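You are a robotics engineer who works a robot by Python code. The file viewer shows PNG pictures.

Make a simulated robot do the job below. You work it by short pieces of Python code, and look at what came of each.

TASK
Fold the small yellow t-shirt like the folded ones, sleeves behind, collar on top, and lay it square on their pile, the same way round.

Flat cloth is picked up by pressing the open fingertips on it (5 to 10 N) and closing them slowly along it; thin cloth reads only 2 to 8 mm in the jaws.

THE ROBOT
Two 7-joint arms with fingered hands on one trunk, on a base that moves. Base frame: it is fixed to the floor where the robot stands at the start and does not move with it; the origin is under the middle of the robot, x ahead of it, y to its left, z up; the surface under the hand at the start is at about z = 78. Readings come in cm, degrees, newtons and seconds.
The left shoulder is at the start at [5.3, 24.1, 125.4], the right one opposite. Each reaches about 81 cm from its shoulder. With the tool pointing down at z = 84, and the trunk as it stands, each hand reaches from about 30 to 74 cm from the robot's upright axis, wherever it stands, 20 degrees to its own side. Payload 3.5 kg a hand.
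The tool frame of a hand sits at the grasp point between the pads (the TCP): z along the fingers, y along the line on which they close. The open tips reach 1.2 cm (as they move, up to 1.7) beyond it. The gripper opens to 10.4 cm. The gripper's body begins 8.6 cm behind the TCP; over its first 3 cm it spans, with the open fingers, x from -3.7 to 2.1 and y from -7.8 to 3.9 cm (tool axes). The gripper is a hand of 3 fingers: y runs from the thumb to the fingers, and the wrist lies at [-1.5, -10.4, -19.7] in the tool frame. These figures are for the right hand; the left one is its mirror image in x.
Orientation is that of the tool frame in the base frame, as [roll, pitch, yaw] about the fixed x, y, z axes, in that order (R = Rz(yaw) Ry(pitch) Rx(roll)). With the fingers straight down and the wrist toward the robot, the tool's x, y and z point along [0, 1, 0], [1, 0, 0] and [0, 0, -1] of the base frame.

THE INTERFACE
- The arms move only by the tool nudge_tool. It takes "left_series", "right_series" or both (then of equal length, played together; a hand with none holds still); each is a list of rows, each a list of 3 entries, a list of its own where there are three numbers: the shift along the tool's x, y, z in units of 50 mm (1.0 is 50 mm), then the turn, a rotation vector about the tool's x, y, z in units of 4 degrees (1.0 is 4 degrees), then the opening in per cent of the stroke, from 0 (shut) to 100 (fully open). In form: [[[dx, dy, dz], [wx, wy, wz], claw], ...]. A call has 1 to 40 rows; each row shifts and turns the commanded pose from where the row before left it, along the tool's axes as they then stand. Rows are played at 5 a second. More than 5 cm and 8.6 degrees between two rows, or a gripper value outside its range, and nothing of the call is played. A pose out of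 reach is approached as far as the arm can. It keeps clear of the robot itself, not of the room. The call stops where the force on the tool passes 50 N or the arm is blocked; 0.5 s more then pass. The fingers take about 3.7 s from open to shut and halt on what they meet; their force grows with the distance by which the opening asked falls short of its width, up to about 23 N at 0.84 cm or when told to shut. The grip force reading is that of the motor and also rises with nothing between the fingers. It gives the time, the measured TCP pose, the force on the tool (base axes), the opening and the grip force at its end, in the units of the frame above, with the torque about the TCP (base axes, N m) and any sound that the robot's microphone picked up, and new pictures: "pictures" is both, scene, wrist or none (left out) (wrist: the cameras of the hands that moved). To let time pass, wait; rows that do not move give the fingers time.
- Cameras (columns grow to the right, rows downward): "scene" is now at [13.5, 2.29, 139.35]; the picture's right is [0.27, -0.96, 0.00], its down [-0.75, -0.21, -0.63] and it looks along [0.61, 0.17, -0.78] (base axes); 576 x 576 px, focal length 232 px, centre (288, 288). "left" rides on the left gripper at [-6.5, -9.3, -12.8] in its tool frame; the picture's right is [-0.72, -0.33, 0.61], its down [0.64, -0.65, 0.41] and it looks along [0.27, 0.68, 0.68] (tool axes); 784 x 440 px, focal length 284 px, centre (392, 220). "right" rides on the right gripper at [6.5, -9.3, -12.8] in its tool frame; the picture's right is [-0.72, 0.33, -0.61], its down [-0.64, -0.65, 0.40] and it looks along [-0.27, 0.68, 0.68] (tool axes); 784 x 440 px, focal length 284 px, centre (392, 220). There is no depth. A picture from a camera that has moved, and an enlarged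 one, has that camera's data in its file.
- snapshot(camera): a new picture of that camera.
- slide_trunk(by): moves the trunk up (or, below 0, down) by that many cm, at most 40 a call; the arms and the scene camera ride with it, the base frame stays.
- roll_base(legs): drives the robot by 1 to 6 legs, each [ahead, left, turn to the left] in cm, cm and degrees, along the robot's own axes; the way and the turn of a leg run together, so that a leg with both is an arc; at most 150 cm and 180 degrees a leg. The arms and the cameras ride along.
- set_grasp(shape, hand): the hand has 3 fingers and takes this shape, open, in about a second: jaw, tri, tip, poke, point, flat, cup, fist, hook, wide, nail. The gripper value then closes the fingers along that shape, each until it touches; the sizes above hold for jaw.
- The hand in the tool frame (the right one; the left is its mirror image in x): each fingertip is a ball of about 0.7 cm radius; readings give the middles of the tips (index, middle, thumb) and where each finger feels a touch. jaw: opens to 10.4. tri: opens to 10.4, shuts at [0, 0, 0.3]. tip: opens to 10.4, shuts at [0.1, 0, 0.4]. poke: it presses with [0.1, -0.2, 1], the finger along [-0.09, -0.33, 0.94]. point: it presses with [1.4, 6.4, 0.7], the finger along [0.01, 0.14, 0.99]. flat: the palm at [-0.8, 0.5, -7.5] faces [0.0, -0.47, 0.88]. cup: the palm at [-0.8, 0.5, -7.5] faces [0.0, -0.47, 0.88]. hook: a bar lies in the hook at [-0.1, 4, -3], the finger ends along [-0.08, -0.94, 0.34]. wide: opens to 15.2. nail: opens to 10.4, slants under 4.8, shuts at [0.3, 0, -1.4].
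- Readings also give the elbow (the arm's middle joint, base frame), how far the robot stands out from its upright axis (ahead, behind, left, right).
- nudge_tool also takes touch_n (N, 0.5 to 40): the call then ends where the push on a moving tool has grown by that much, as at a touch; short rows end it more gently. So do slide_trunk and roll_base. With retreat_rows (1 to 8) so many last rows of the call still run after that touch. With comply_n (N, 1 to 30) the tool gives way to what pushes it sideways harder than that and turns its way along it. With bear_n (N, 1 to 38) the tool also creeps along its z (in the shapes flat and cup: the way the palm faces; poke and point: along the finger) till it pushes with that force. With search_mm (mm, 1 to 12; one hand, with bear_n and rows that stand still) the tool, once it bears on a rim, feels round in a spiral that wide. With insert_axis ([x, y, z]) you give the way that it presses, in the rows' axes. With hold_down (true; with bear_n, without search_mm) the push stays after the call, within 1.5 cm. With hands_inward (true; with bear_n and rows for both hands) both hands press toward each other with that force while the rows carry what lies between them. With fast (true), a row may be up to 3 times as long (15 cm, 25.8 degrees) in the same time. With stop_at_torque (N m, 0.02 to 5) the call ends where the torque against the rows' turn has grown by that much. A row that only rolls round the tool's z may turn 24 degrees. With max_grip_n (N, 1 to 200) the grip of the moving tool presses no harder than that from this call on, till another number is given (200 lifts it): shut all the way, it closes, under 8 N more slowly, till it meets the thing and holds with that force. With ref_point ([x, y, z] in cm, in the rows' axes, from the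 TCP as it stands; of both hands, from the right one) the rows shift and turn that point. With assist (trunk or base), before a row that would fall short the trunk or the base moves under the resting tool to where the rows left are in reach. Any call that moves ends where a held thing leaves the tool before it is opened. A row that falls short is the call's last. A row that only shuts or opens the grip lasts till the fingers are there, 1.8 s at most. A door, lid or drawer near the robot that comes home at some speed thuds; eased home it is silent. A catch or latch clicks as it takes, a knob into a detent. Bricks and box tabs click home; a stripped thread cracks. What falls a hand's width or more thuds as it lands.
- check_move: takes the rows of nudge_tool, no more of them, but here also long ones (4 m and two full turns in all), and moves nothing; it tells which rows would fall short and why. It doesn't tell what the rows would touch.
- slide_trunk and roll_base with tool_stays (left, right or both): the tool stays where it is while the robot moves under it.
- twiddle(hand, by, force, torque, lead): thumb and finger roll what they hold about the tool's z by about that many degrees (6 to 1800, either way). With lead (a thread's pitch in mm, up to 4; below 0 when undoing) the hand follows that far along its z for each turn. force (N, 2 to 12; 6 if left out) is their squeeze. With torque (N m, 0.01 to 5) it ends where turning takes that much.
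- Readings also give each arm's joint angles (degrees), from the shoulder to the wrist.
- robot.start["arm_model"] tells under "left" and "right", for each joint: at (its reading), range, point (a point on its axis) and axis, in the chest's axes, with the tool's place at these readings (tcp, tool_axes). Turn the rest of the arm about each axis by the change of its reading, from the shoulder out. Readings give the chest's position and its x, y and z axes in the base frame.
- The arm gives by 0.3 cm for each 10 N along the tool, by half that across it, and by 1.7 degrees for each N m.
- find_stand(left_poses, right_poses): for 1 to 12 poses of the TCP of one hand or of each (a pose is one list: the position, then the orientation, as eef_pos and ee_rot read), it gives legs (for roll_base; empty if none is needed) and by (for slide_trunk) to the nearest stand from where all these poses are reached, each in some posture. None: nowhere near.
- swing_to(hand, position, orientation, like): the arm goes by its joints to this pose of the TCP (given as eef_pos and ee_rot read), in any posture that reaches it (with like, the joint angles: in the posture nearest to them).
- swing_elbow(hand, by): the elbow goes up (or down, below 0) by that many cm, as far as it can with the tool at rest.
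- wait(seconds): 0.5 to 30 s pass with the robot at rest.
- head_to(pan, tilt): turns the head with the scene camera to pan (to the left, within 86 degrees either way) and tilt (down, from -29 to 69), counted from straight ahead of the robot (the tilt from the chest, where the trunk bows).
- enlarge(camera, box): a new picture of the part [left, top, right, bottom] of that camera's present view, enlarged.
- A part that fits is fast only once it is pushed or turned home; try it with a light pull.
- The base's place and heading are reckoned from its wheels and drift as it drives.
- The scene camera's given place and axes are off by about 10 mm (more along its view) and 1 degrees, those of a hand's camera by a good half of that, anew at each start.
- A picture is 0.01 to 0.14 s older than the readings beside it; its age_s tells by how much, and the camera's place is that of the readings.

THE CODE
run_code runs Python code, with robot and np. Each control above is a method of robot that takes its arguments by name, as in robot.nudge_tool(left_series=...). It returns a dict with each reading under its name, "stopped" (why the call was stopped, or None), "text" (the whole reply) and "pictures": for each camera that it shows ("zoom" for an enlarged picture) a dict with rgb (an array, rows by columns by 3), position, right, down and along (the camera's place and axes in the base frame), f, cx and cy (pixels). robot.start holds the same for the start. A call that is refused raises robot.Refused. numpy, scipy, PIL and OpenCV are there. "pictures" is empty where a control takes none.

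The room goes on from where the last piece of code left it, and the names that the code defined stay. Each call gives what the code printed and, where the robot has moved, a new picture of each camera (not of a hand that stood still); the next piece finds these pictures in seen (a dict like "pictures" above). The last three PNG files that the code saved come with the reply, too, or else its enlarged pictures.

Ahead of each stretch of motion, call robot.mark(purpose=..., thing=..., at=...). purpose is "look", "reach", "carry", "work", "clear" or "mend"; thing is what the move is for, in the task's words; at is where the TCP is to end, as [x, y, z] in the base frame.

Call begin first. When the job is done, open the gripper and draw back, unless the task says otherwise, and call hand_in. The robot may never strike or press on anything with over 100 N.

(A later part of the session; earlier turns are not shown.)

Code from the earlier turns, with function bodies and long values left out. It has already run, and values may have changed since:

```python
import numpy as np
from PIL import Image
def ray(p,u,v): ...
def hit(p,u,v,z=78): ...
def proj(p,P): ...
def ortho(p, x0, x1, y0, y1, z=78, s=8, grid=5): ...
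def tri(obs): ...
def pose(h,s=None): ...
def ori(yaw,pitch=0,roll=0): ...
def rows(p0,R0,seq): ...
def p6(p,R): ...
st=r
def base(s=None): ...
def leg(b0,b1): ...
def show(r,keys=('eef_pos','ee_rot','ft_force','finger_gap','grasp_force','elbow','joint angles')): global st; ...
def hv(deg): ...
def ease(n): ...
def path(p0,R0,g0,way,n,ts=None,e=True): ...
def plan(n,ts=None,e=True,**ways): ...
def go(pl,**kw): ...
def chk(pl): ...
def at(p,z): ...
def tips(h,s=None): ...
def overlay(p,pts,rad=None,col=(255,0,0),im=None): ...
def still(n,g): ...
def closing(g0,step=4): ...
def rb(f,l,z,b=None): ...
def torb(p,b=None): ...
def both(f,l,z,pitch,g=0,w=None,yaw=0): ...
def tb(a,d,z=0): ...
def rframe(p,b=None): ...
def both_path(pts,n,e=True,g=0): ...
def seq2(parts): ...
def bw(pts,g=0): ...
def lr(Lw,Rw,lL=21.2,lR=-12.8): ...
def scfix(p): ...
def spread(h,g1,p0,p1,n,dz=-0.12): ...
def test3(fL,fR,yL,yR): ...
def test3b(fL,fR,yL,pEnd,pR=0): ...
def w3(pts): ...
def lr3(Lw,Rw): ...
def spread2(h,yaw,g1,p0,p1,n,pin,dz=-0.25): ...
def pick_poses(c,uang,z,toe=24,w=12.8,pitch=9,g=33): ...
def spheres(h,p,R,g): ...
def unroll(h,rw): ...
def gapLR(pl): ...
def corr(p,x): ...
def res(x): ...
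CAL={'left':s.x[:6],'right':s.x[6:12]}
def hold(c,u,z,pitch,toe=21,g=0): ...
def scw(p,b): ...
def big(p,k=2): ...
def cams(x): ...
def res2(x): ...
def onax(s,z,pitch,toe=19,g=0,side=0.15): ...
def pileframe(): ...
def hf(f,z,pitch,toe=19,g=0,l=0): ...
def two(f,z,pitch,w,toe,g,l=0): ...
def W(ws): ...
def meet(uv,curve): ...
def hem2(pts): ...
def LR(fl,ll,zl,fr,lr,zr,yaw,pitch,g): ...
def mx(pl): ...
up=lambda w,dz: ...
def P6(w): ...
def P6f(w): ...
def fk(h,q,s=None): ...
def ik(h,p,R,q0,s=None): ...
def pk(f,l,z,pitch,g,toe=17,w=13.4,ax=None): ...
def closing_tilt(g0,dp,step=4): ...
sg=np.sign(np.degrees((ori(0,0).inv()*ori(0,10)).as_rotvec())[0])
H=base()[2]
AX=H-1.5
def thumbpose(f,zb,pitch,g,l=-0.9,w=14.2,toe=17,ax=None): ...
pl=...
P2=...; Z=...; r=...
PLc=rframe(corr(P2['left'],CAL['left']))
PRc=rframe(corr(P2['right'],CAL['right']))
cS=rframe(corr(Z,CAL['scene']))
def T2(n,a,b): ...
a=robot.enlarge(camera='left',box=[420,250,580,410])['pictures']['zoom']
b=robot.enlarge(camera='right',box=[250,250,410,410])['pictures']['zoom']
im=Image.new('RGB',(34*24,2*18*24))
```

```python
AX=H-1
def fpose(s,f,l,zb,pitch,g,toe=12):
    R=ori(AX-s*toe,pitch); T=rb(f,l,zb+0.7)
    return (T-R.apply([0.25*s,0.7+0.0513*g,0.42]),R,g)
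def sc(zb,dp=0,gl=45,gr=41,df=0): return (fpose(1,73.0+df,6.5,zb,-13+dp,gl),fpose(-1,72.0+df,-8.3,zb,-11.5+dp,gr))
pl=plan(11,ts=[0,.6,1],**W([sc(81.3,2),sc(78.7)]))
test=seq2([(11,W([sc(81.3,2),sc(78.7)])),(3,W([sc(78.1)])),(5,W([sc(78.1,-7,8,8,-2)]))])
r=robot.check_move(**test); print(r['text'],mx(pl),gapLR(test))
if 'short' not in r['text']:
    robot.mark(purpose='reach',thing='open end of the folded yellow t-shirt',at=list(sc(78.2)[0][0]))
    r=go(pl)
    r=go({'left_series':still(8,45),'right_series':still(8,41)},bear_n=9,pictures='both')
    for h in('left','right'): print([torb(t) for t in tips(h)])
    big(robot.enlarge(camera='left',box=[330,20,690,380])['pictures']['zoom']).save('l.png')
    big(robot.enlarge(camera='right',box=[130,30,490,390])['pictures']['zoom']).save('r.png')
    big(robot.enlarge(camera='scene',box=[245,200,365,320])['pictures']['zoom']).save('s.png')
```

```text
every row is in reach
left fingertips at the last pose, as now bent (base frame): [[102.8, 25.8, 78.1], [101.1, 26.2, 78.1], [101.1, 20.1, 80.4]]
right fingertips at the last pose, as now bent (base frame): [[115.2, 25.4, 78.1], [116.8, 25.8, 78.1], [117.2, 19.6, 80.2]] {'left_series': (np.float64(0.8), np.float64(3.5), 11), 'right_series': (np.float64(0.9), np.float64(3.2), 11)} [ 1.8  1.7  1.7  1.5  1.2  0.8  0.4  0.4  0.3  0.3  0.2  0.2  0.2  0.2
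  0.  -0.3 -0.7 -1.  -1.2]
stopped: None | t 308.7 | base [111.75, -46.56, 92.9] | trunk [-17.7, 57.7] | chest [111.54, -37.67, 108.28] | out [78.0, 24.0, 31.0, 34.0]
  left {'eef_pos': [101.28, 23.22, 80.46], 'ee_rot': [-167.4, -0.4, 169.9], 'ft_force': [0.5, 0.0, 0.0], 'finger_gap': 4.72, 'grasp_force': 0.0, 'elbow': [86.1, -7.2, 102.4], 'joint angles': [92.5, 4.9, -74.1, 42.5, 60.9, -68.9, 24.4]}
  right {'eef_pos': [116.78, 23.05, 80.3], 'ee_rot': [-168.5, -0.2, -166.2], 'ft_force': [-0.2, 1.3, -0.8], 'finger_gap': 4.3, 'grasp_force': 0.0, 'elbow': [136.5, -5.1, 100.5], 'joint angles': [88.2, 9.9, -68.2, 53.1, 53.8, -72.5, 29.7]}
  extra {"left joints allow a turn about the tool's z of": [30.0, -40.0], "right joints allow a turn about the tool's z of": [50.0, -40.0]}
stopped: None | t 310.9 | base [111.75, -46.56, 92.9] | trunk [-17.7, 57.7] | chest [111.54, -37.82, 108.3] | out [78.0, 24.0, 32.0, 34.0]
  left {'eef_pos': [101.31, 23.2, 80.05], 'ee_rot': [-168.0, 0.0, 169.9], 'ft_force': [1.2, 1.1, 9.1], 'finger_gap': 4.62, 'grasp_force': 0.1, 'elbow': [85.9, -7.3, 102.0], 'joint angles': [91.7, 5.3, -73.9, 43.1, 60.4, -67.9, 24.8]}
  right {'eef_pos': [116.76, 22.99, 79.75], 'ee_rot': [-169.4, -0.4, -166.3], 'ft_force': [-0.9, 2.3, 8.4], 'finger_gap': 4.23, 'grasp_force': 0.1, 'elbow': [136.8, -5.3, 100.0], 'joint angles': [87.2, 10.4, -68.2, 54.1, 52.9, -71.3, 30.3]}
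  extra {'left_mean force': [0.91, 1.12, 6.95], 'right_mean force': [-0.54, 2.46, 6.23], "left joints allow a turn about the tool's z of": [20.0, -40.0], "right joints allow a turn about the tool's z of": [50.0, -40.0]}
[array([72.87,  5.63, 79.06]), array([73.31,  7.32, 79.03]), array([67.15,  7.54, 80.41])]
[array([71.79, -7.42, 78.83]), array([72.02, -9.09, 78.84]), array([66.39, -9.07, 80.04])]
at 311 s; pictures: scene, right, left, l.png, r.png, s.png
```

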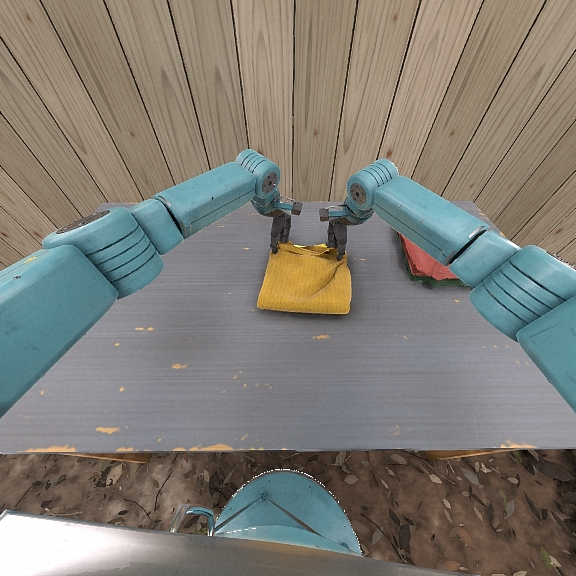

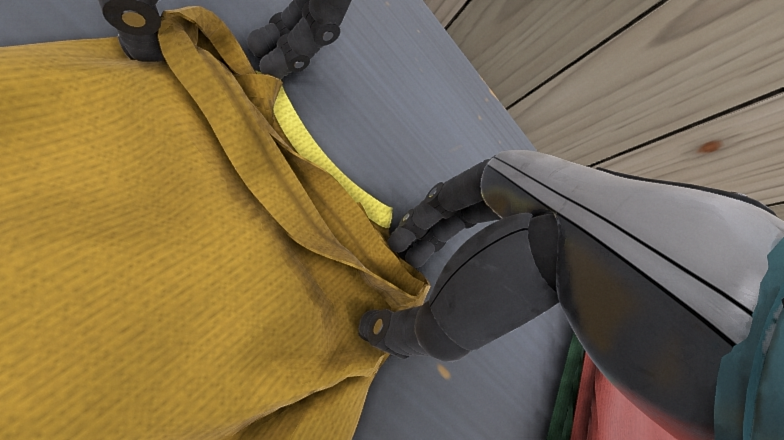

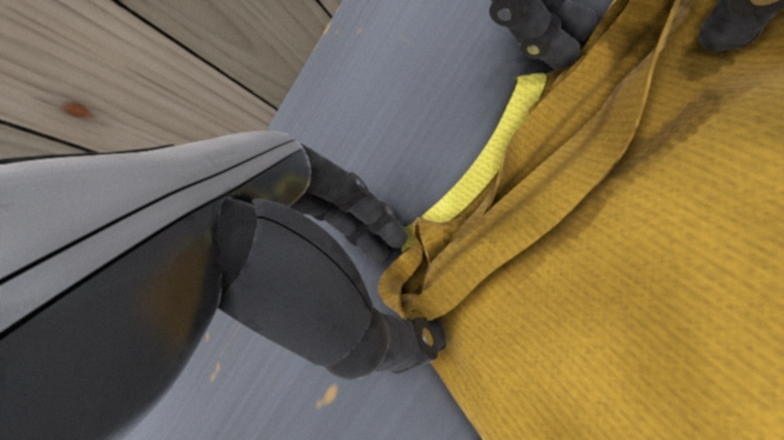

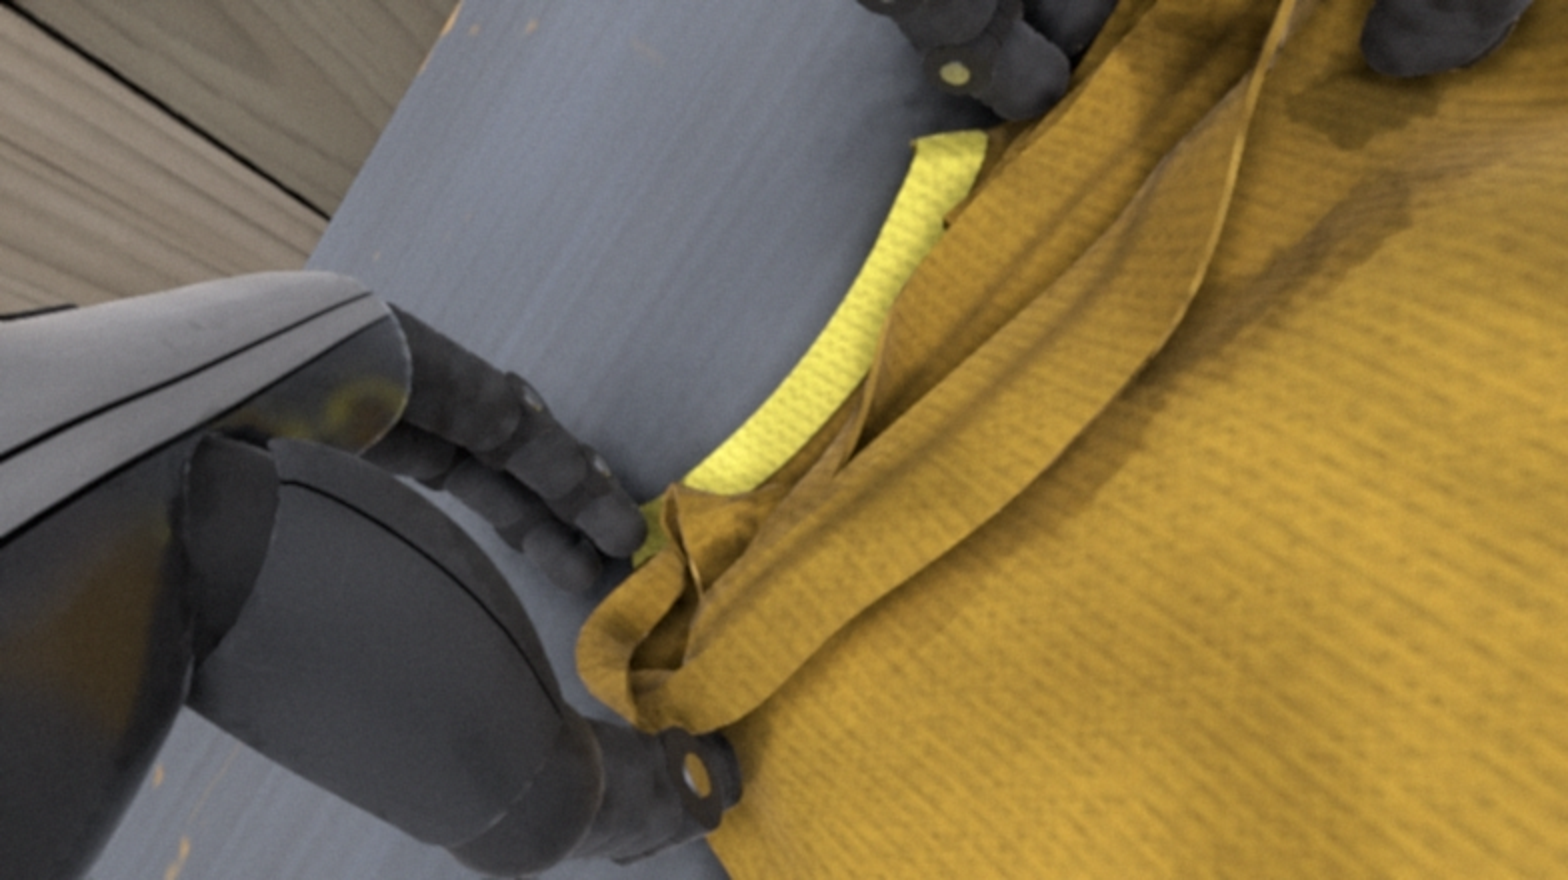

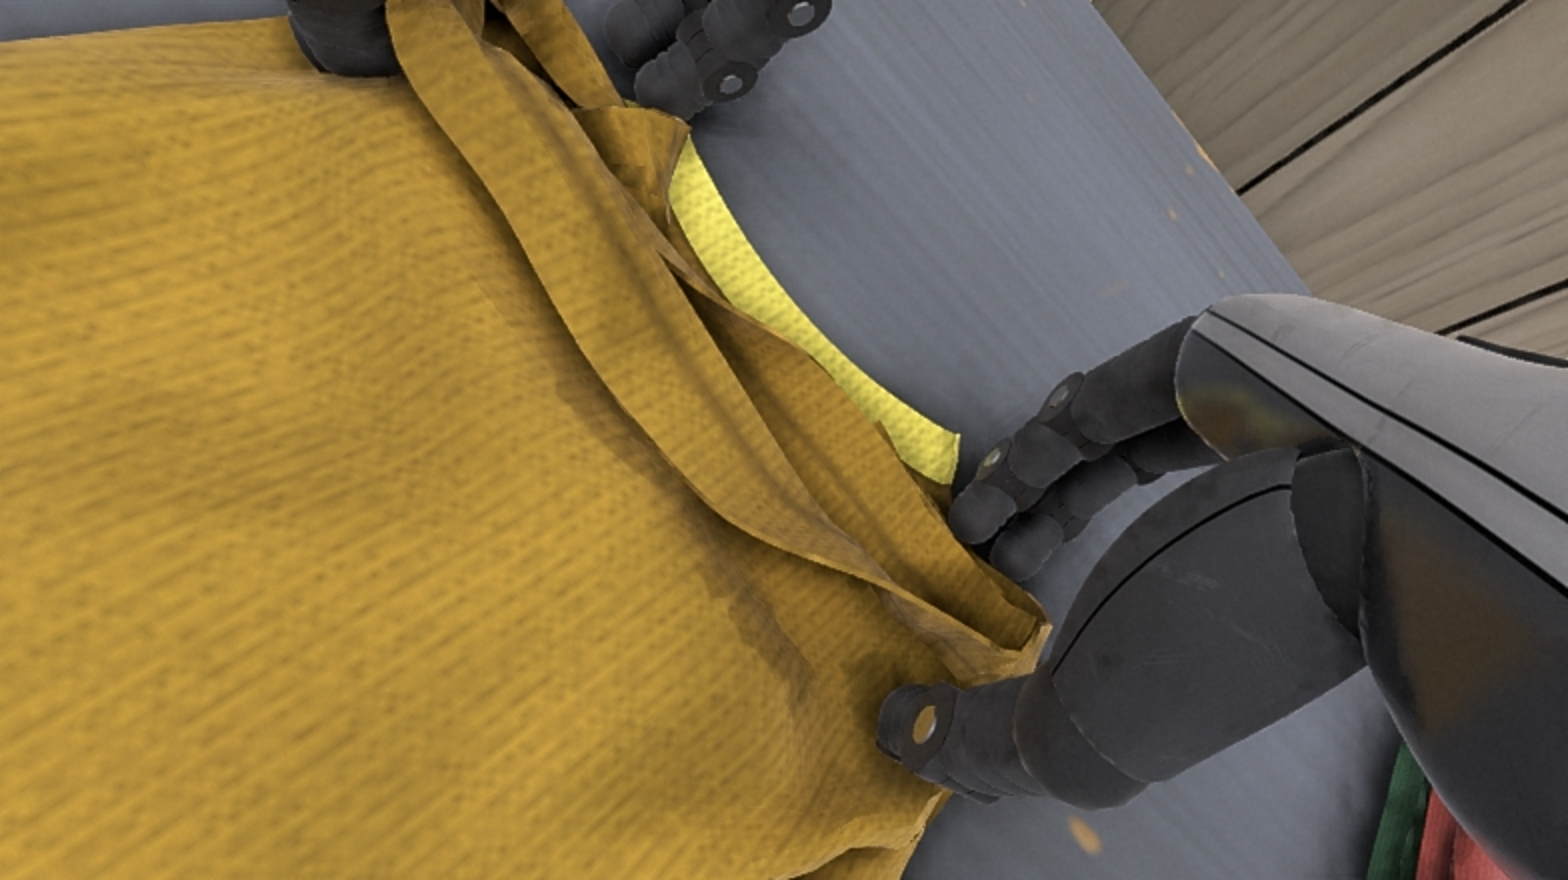

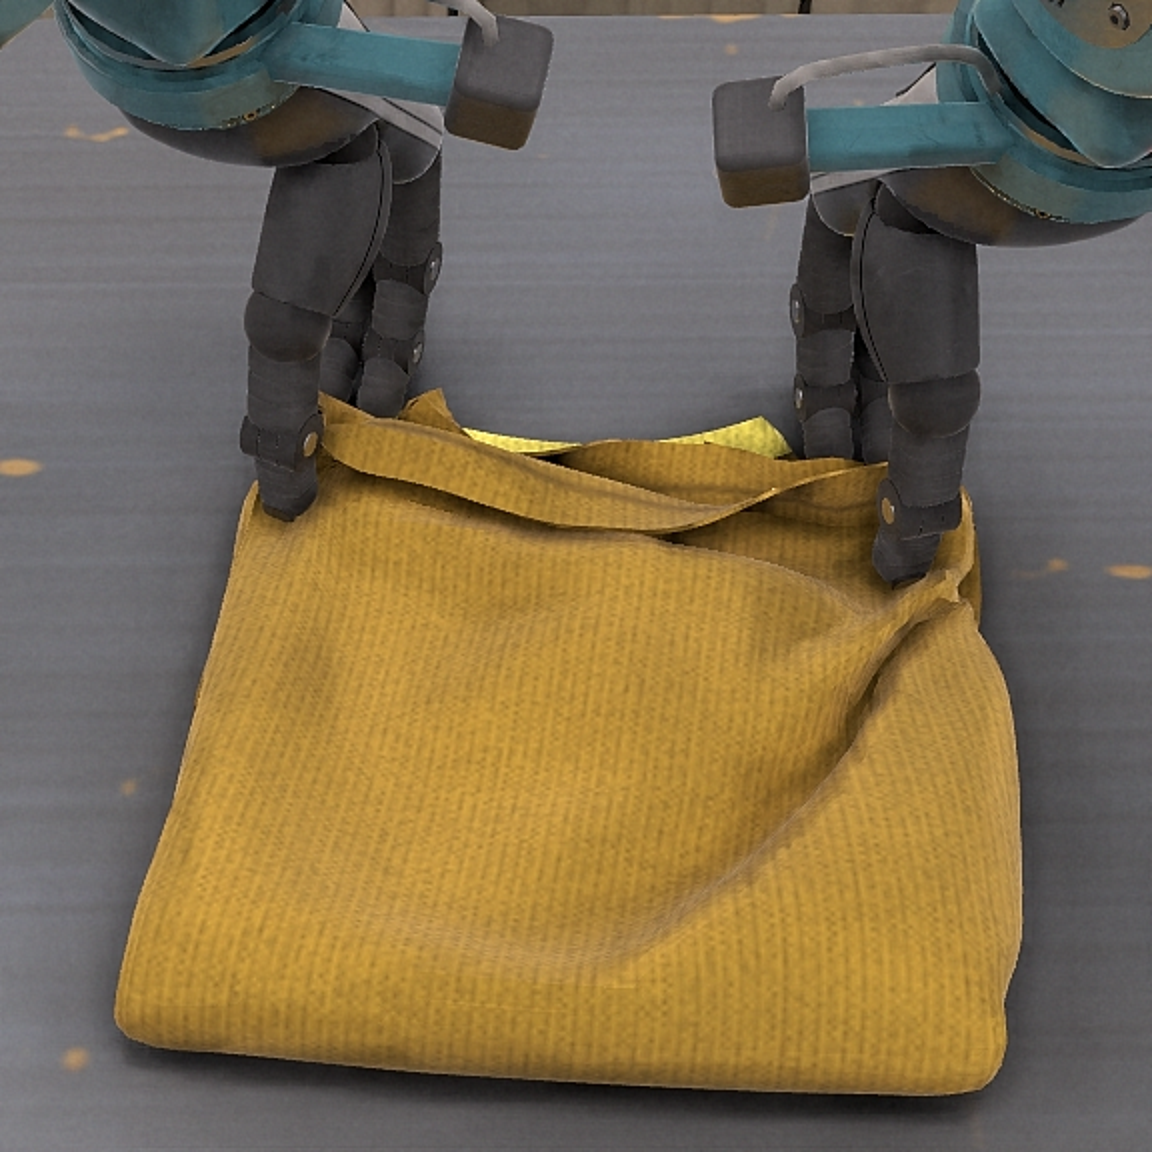

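```python
for h in ('left','right'):
    p,R=pose(h); F=np.array(st[h+'_ft_force']); T=np.array(st[h+'_torque'])*100
    Tl=R.inv().apply(T); Fl=R.inv().apply(F); print(h,'F tool',Fl,'T tool (N cm)',Tl, st.get(h+'_touch'))
print(r['text'])
```

```text
left F tool [-0.99 -0.63 -9.17] T tool (N cm) [-30.52   4.49  -5.04] [None, None, [-0.31, -3.39, 1.26]]
right F tool [ 0.39  0.86 -8.7 ] T tool (N cm) [-5.53  5.38 -3.08] [None, None, [0.21, -3.15, 1.19]]
clock: 310.9
left_eef_pos: [101.31, 23.2, 80.05]
left_ee_rot: [-168.0, 0.0, 169.9]
left_ft_force: [1.2, 1.1, 9.1]
left_mean force: [0.91, 1.12, 6.95]
left_torque: [0.31, 0.0, 0.04]
left_finger_gap: 4.62
left_grasp_force: 0.1
left_shape: jaw
left_fingertips: [[-0.63, 3.03, 0.37], [1.11, 3.08, 0.39], [-0.06, -3.12, 0.3]]
left_joint angles: [91.7, 5.3, -73.9, 43.1, 60.4, -67.9, 24.8]
left_elbow: [85.9, -7.3, 102.0]
right_eef_pos: [116.76, 22.99, 79.75]
right_ee_rot: [-169.4, -0.4, -166.3]
right_ft_force: [-0.9, 2.3, 8.4]
right_mean force: [-0.54, 2.46, 6.23]
right_torque: [0.04, 0.07, 0.02]
right_finger_gap: 4.23
right_grasp_force: 0.1
right_shape: jaw
right_fingertips: [[0.59, 2.87, 0.4], [-1.09, 2.78, 0.4], [-0.01, -2.88, 0.24]]
right_joint angles: [87.2, 10.4, -68.2, 54.1, 52.9, -71.3, 30.3]
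right_elbow: [136.8, -5.3, 100.0]
left joints allow a turn about the tool's z of: [20.0, -40.0]
right joints allow a turn about the tool's z of: [50.0, -40.0]
trunk travel left (down, up): [-17.7, 57.7]
robot x, y, heading: [111.75, -46.56, 92.9]
stands out: [78.0, 24.0, 32.0, 34.0]
chest position: [111.54, -37.82, 108.3]
chest axes: [[-0.0496, 0.9681, -0.2455], [-0.9987, -0.0512, 0.0], [-0.0126, 0.2452, 0.9694]]
head pan, tilt: [5.0, 49.9]
at 311 s; pictures: none, as the robot has not moved
```

```python
def close2(g0,gend,n,tilts):
    gs=list(np.linspace(g0,gend,n+1)[1:])+[0,0,0]
    return [[[0,0,0],[float(sg*(tilts[i] if i<len(tilts) else 0)/4),0,0],float(g)] for i,g in enumerate(gs)]
pl={'left_series':[[[0,0,0],[float(sg*1.1/4),0,0],45.]]*2+close2(45,14,8,[-.4,-.6,-.8,-1,-1.2,-1.3,-1.3,-1]),
    'right_series':still(2,41)+close2(41,13,8,[-.5,-.7,-.8,-1,-1.1,-1.2,-1.2,-1])}
r=go(pl,bear_n=9,max_grip_n=15)
for h in('left','right'): print([torb(t) for t in tips(h)])
cl,cr=[torb(pose(h)[0]) for h in('left','right')]; print(cl,cr)
def hp(df,z,pitch,dl=0,toe=12,b=None): return ((rb(cl[0]+df,cl[1]+dl,z,b),ori(AX-toe,pitch),0),(rb(cr[0]+df,cr[1]+dl,z,b),ori(AX+toe,pitch),0))
pl=plan(8,**W([hp(-1.5,85,-10)]))
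robot.mark(purpose='carry',thing='folded yellow t-shirt',at=list(rb(60,-29,84)))
r=go(pl,pictures='both')
big(robot.enlarge(camera='left',box=[330,20,690,380])['pictures']['zoom']).save('l.png')
big(robot.enlarge(camera='right',box=[130,30,490,390])['pictures']['zoom']).save('r.png')
big(robot.enlarge(camera='scene',box=[245,200,365,320])['pictures']['zoom']).save('s.png')
```

```text
stopped: None | t 314.1 | base [111.75, -46.56, 92.9] | trunk [-17.7, 57.7] | chest [111.54, -37.81, 108.29] | out [77.0, 24.0, 30.0, 30.0]
  left {'eef_pos': [101.3, 22.98, 79.45], 'ee_rot': [-162.4, -0.1, 170.2], 'ft_force': [0.6, 1.8, 9.4], 'finger_gap': 1.05, 'grasp_force': 15.5, 'elbow': [90.7, -7.2, 103.4], 'joint angles': [94.1, -3.9, -71.9, 23.5, 64.0, -69.2, 14.3]}
  right {'eef_pos': [116.77, 22.86, 79.36], 'ee_rot': [-161.2, -0.2, -166.1], 'ft_force': [-0.7, 1.8, 8.6], 'finger_gap': 1.29, 'grasp_force': 15.0, 'elbow': [131.8, -5.0, 102.0], 'joint angles': [91.2, 1.0, -66.7, 33.3, 58.0, -73.9, 19.1]}
  extra {'left_mean force': [1.14, 1.62, 8.83], 'right_mean force': [-0.96, 2.16, 9.03], "left joints allow a turn about the tool's z of": [10.0, -10.0], "right joints allow a turn about the tool's z of": [30.0, -20.0]}
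[array([70.5 ,  6.18, 79.05]), array([71.05,  7.8 , 78.87]), array([69.1 ,  7.  , 79.54])]
[array([69.81, -7.8 , 78.81]), array([70.24, -9.41, 78.77]), array([68.18, -8.62, 79.55])]
[69.98  6.92 79.45] [69.08 -8.53 79.36]
stopped: None | t 316.4 | base [111.75, -46.56, 92.9] | trunk [-17.7, 57.7] | chest [111.54, -37.71, 108.37] | out [75.0, 24.0, 35.0, 36.0]
  left {'eef_pos': [101.3, 21.47, 84.46], 'ee_rot': [-169.3, -0.3, 169.9], 'ft_force': [0.9, 0.1, -0.4], 'finger_gap': 0.8, 'grasp_force': 14.8, 'elbow': [82.4, -7.4, 104.0], 'joint angles': [95.5, 12.0, -76.6, 58.1, 62.4, -72.9, 32.9]}
  right {'eef_pos': [116.94, 21.32, 84.48], 'ee_rot': [-169.5, -0.2, -166.2], 'ft_force': [-0.8, 0.9, -1.2], 'finger_gap': 1.01, 'grasp_force': 15.3, 'elbow': [138.8, -5.1, 101.4], 'joint angles': [89.4, 14.1, -66.0, 64.5, 53.2, -79.2, 34.4]}
  extra {"left joints allow a turn about the tool's z of": [40.0, -50.0], "right joints allow a turn about the tool's z of": [60.0, -50.0]}
at 316 s; pictures: scene, right, left, l.png, r.png, s.png
```

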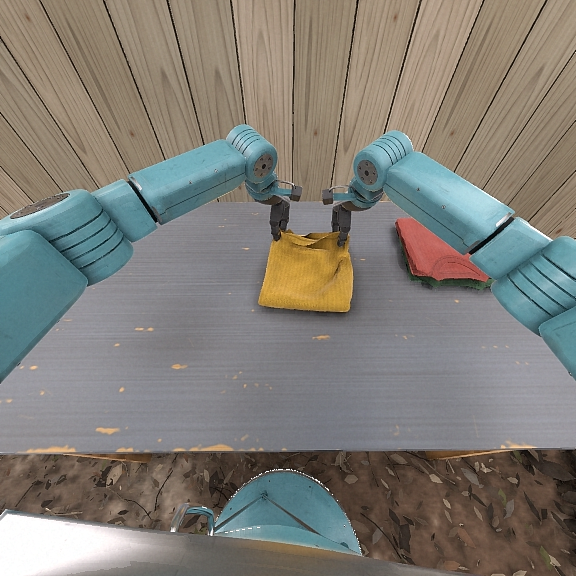

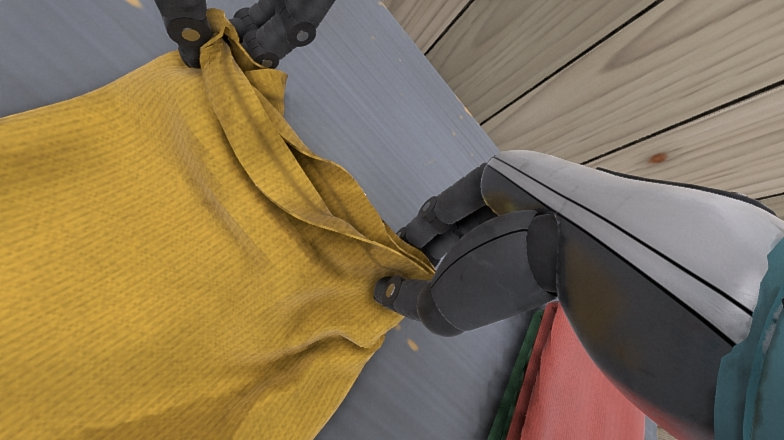

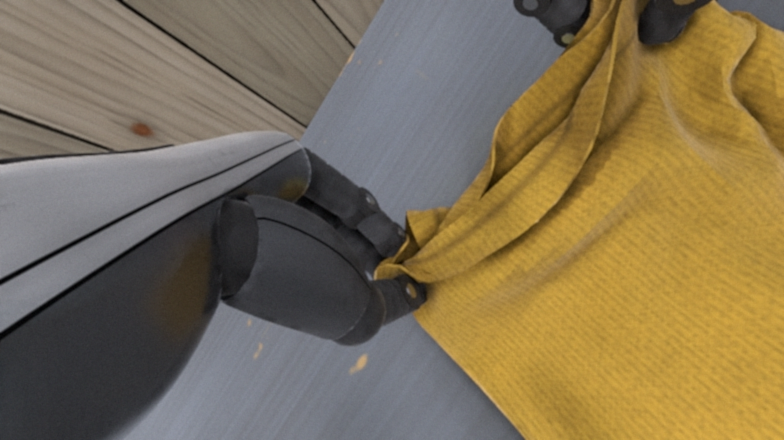

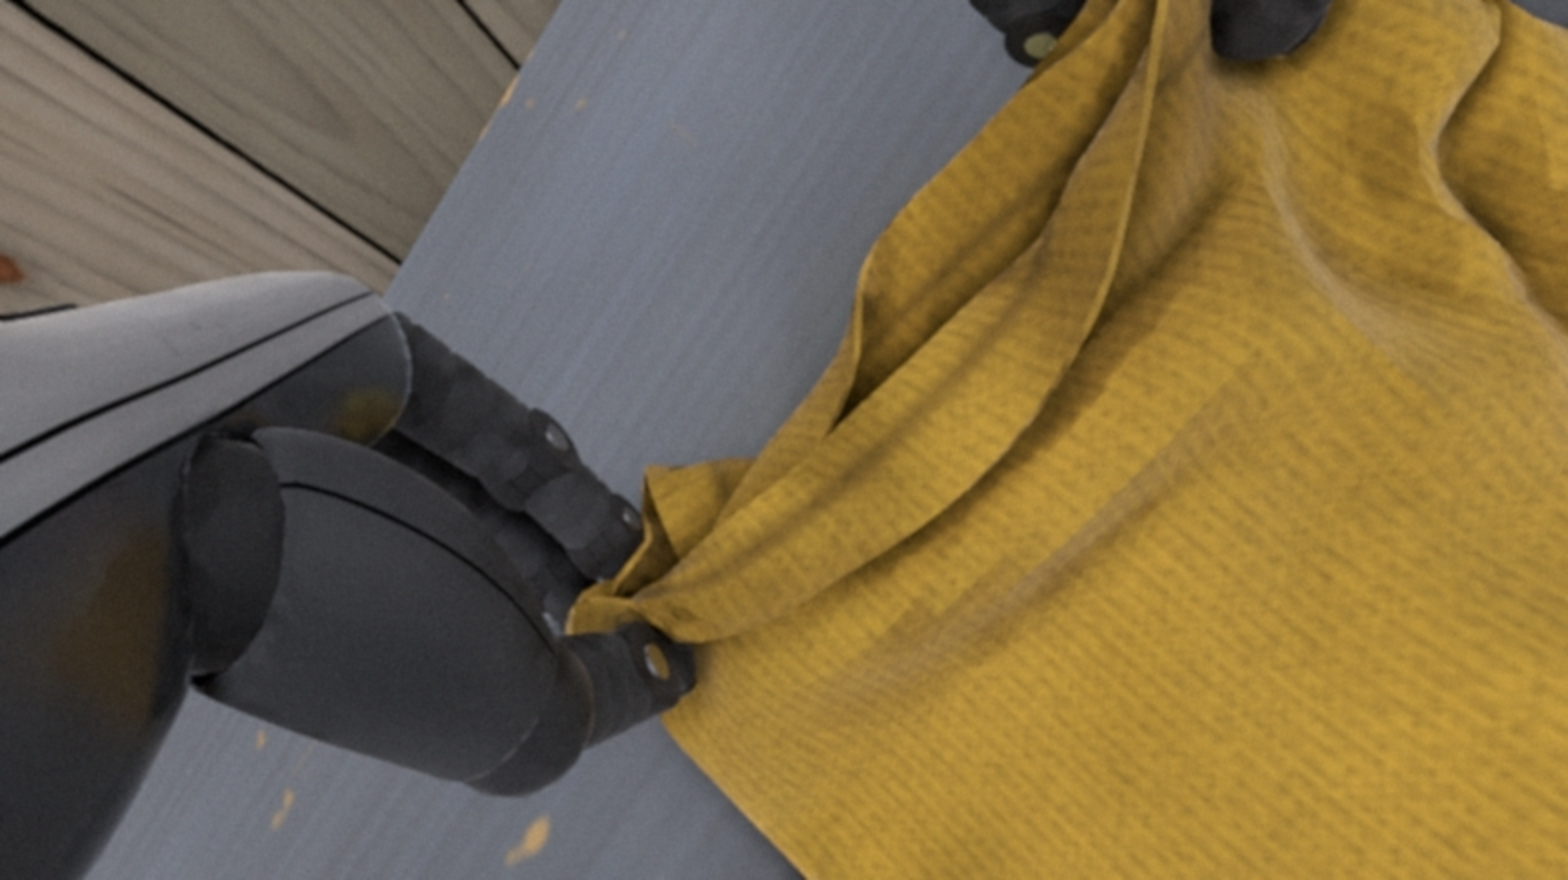

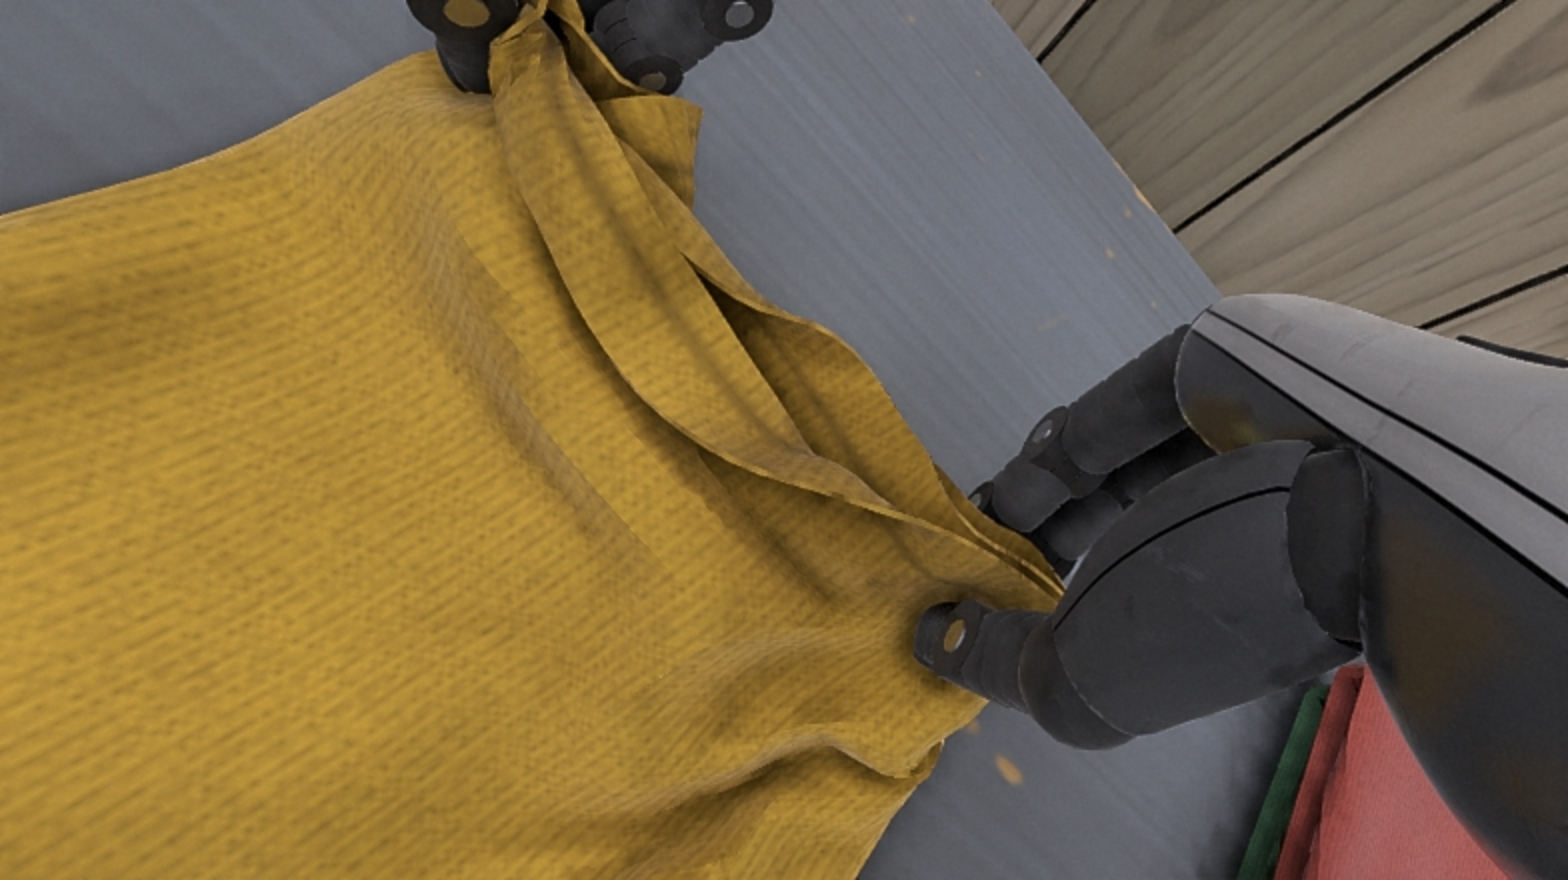

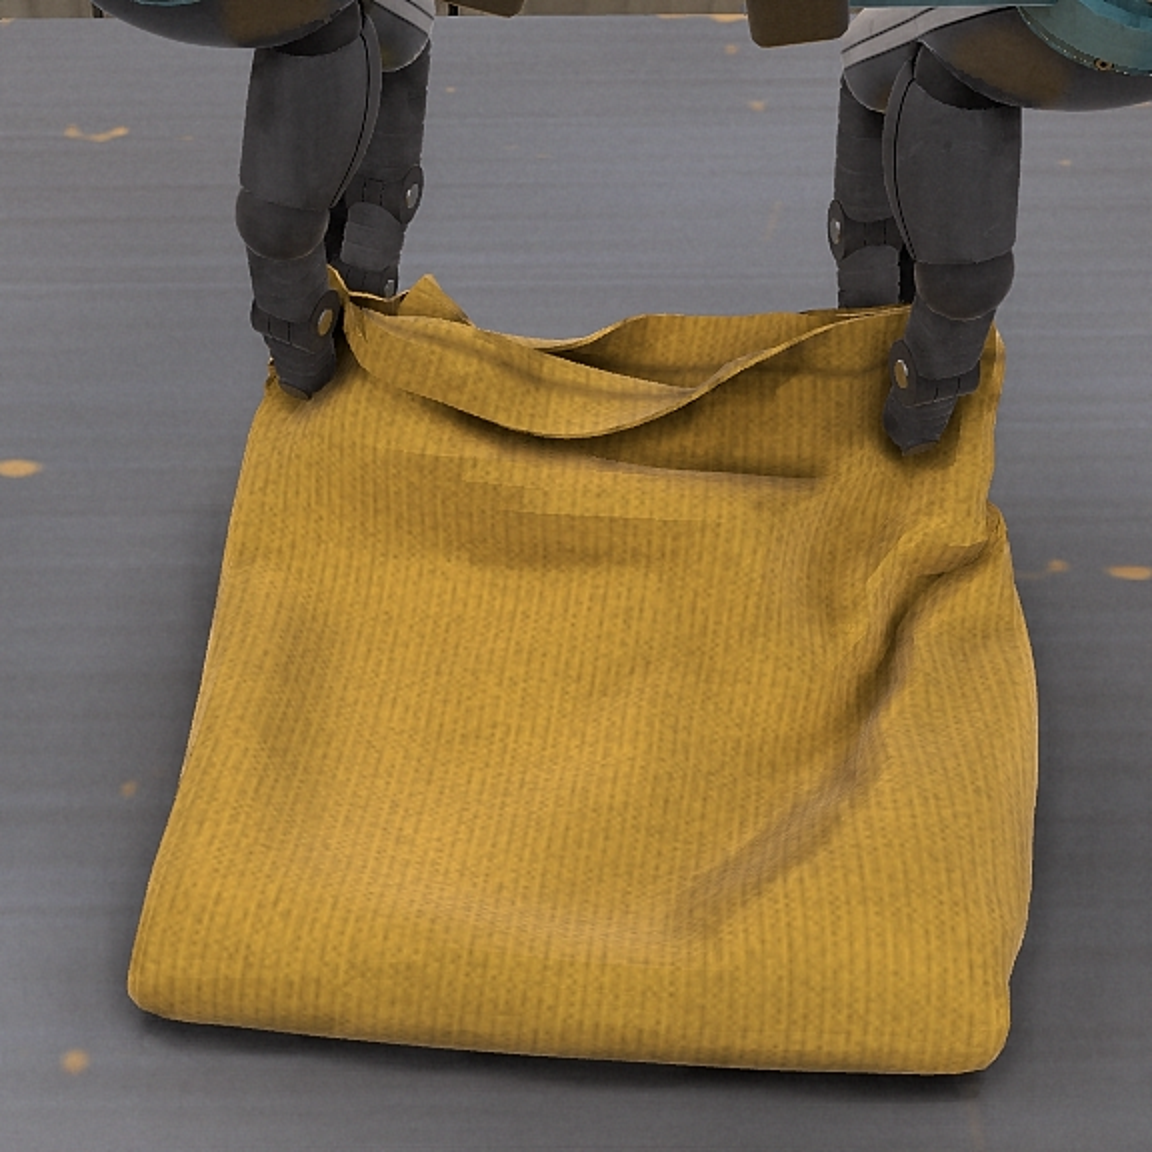

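```python
pl=plan(9,**W([hp(-7,92.3,-13)]))
r=robot.check_move(**pl); print(r['text'],mx(pl),gapLR(pl).min())
if 'short' not in r['text']:
    r=go(pl,pictures='both'); P2=r['pictures']
    big(P2['left']).save('l.png'); big(P2['right']).save('r.png')
    big(robot.enlarge(camera='scene',box=[235,170,385,320])['pictures']['zoom']).save('s.png')
```

```text
every row is in reach
left fingertips at the last pose, as now bent (base frame): [[102.4, 16.5, 91.8], [100.8, 16.9, 91.8], [101.6, 15.1, 92.3]]
right fingertips at the last pose, as now bent (base frame): [[116.4, 16.6, 91.8], [117.9, 17.0, 91.8], [117.2, 15.0, 92.3]] {'left_series': (np.float64(1.4), np.float64(0.3), 9), 'right_series': (np.float64(1.4), np.float64(0.4), 9)} 0.1
stopped: None | t 318.8 | base [111.75, -46.56, 92.9] | trunk [-17.7, 57.7] | chest [111.54, -37.7, 108.35] | out [69.0, 24.0, 38.0, 39.0]
  left {'eef_pos': [101.59, 15.95, 92.27], 'ee_rot': [-166.9, 0.0, 169.8], 'ft_force': [1.2, 0.1, 0.0], 'finger_gap': 0.8, 'grasp_force': 14.7, 'elbow': [79.1, -7.9, 107.4], 'joint angles': [101.8, 18.3, -74.1, 75.6, 67.8, -86.2, 41.7]}
  right {'eef_pos': [117.12, 15.83, 92.3], 'ee_rot': [-167.1, 0.0, -166.3], 'ft_force': [0.0, 1.4, -1.2], 'finger_gap': 0.88, 'grasp_force': 14.9, 'elbow': [141.19, -4.99, 104.3], 'joint angles': [94.9, 18.7, -63.3, 80.3, 59.2, -94.0, 42.3]}
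  extra {"left joints allow a turn about the tool's z of": [70.0, -80.0], "right joints allow a turn about the tool's z of": [80.0, -80.0]}
at 319 s; pictures: scene, right, left, l.png, r.png, s.png
```

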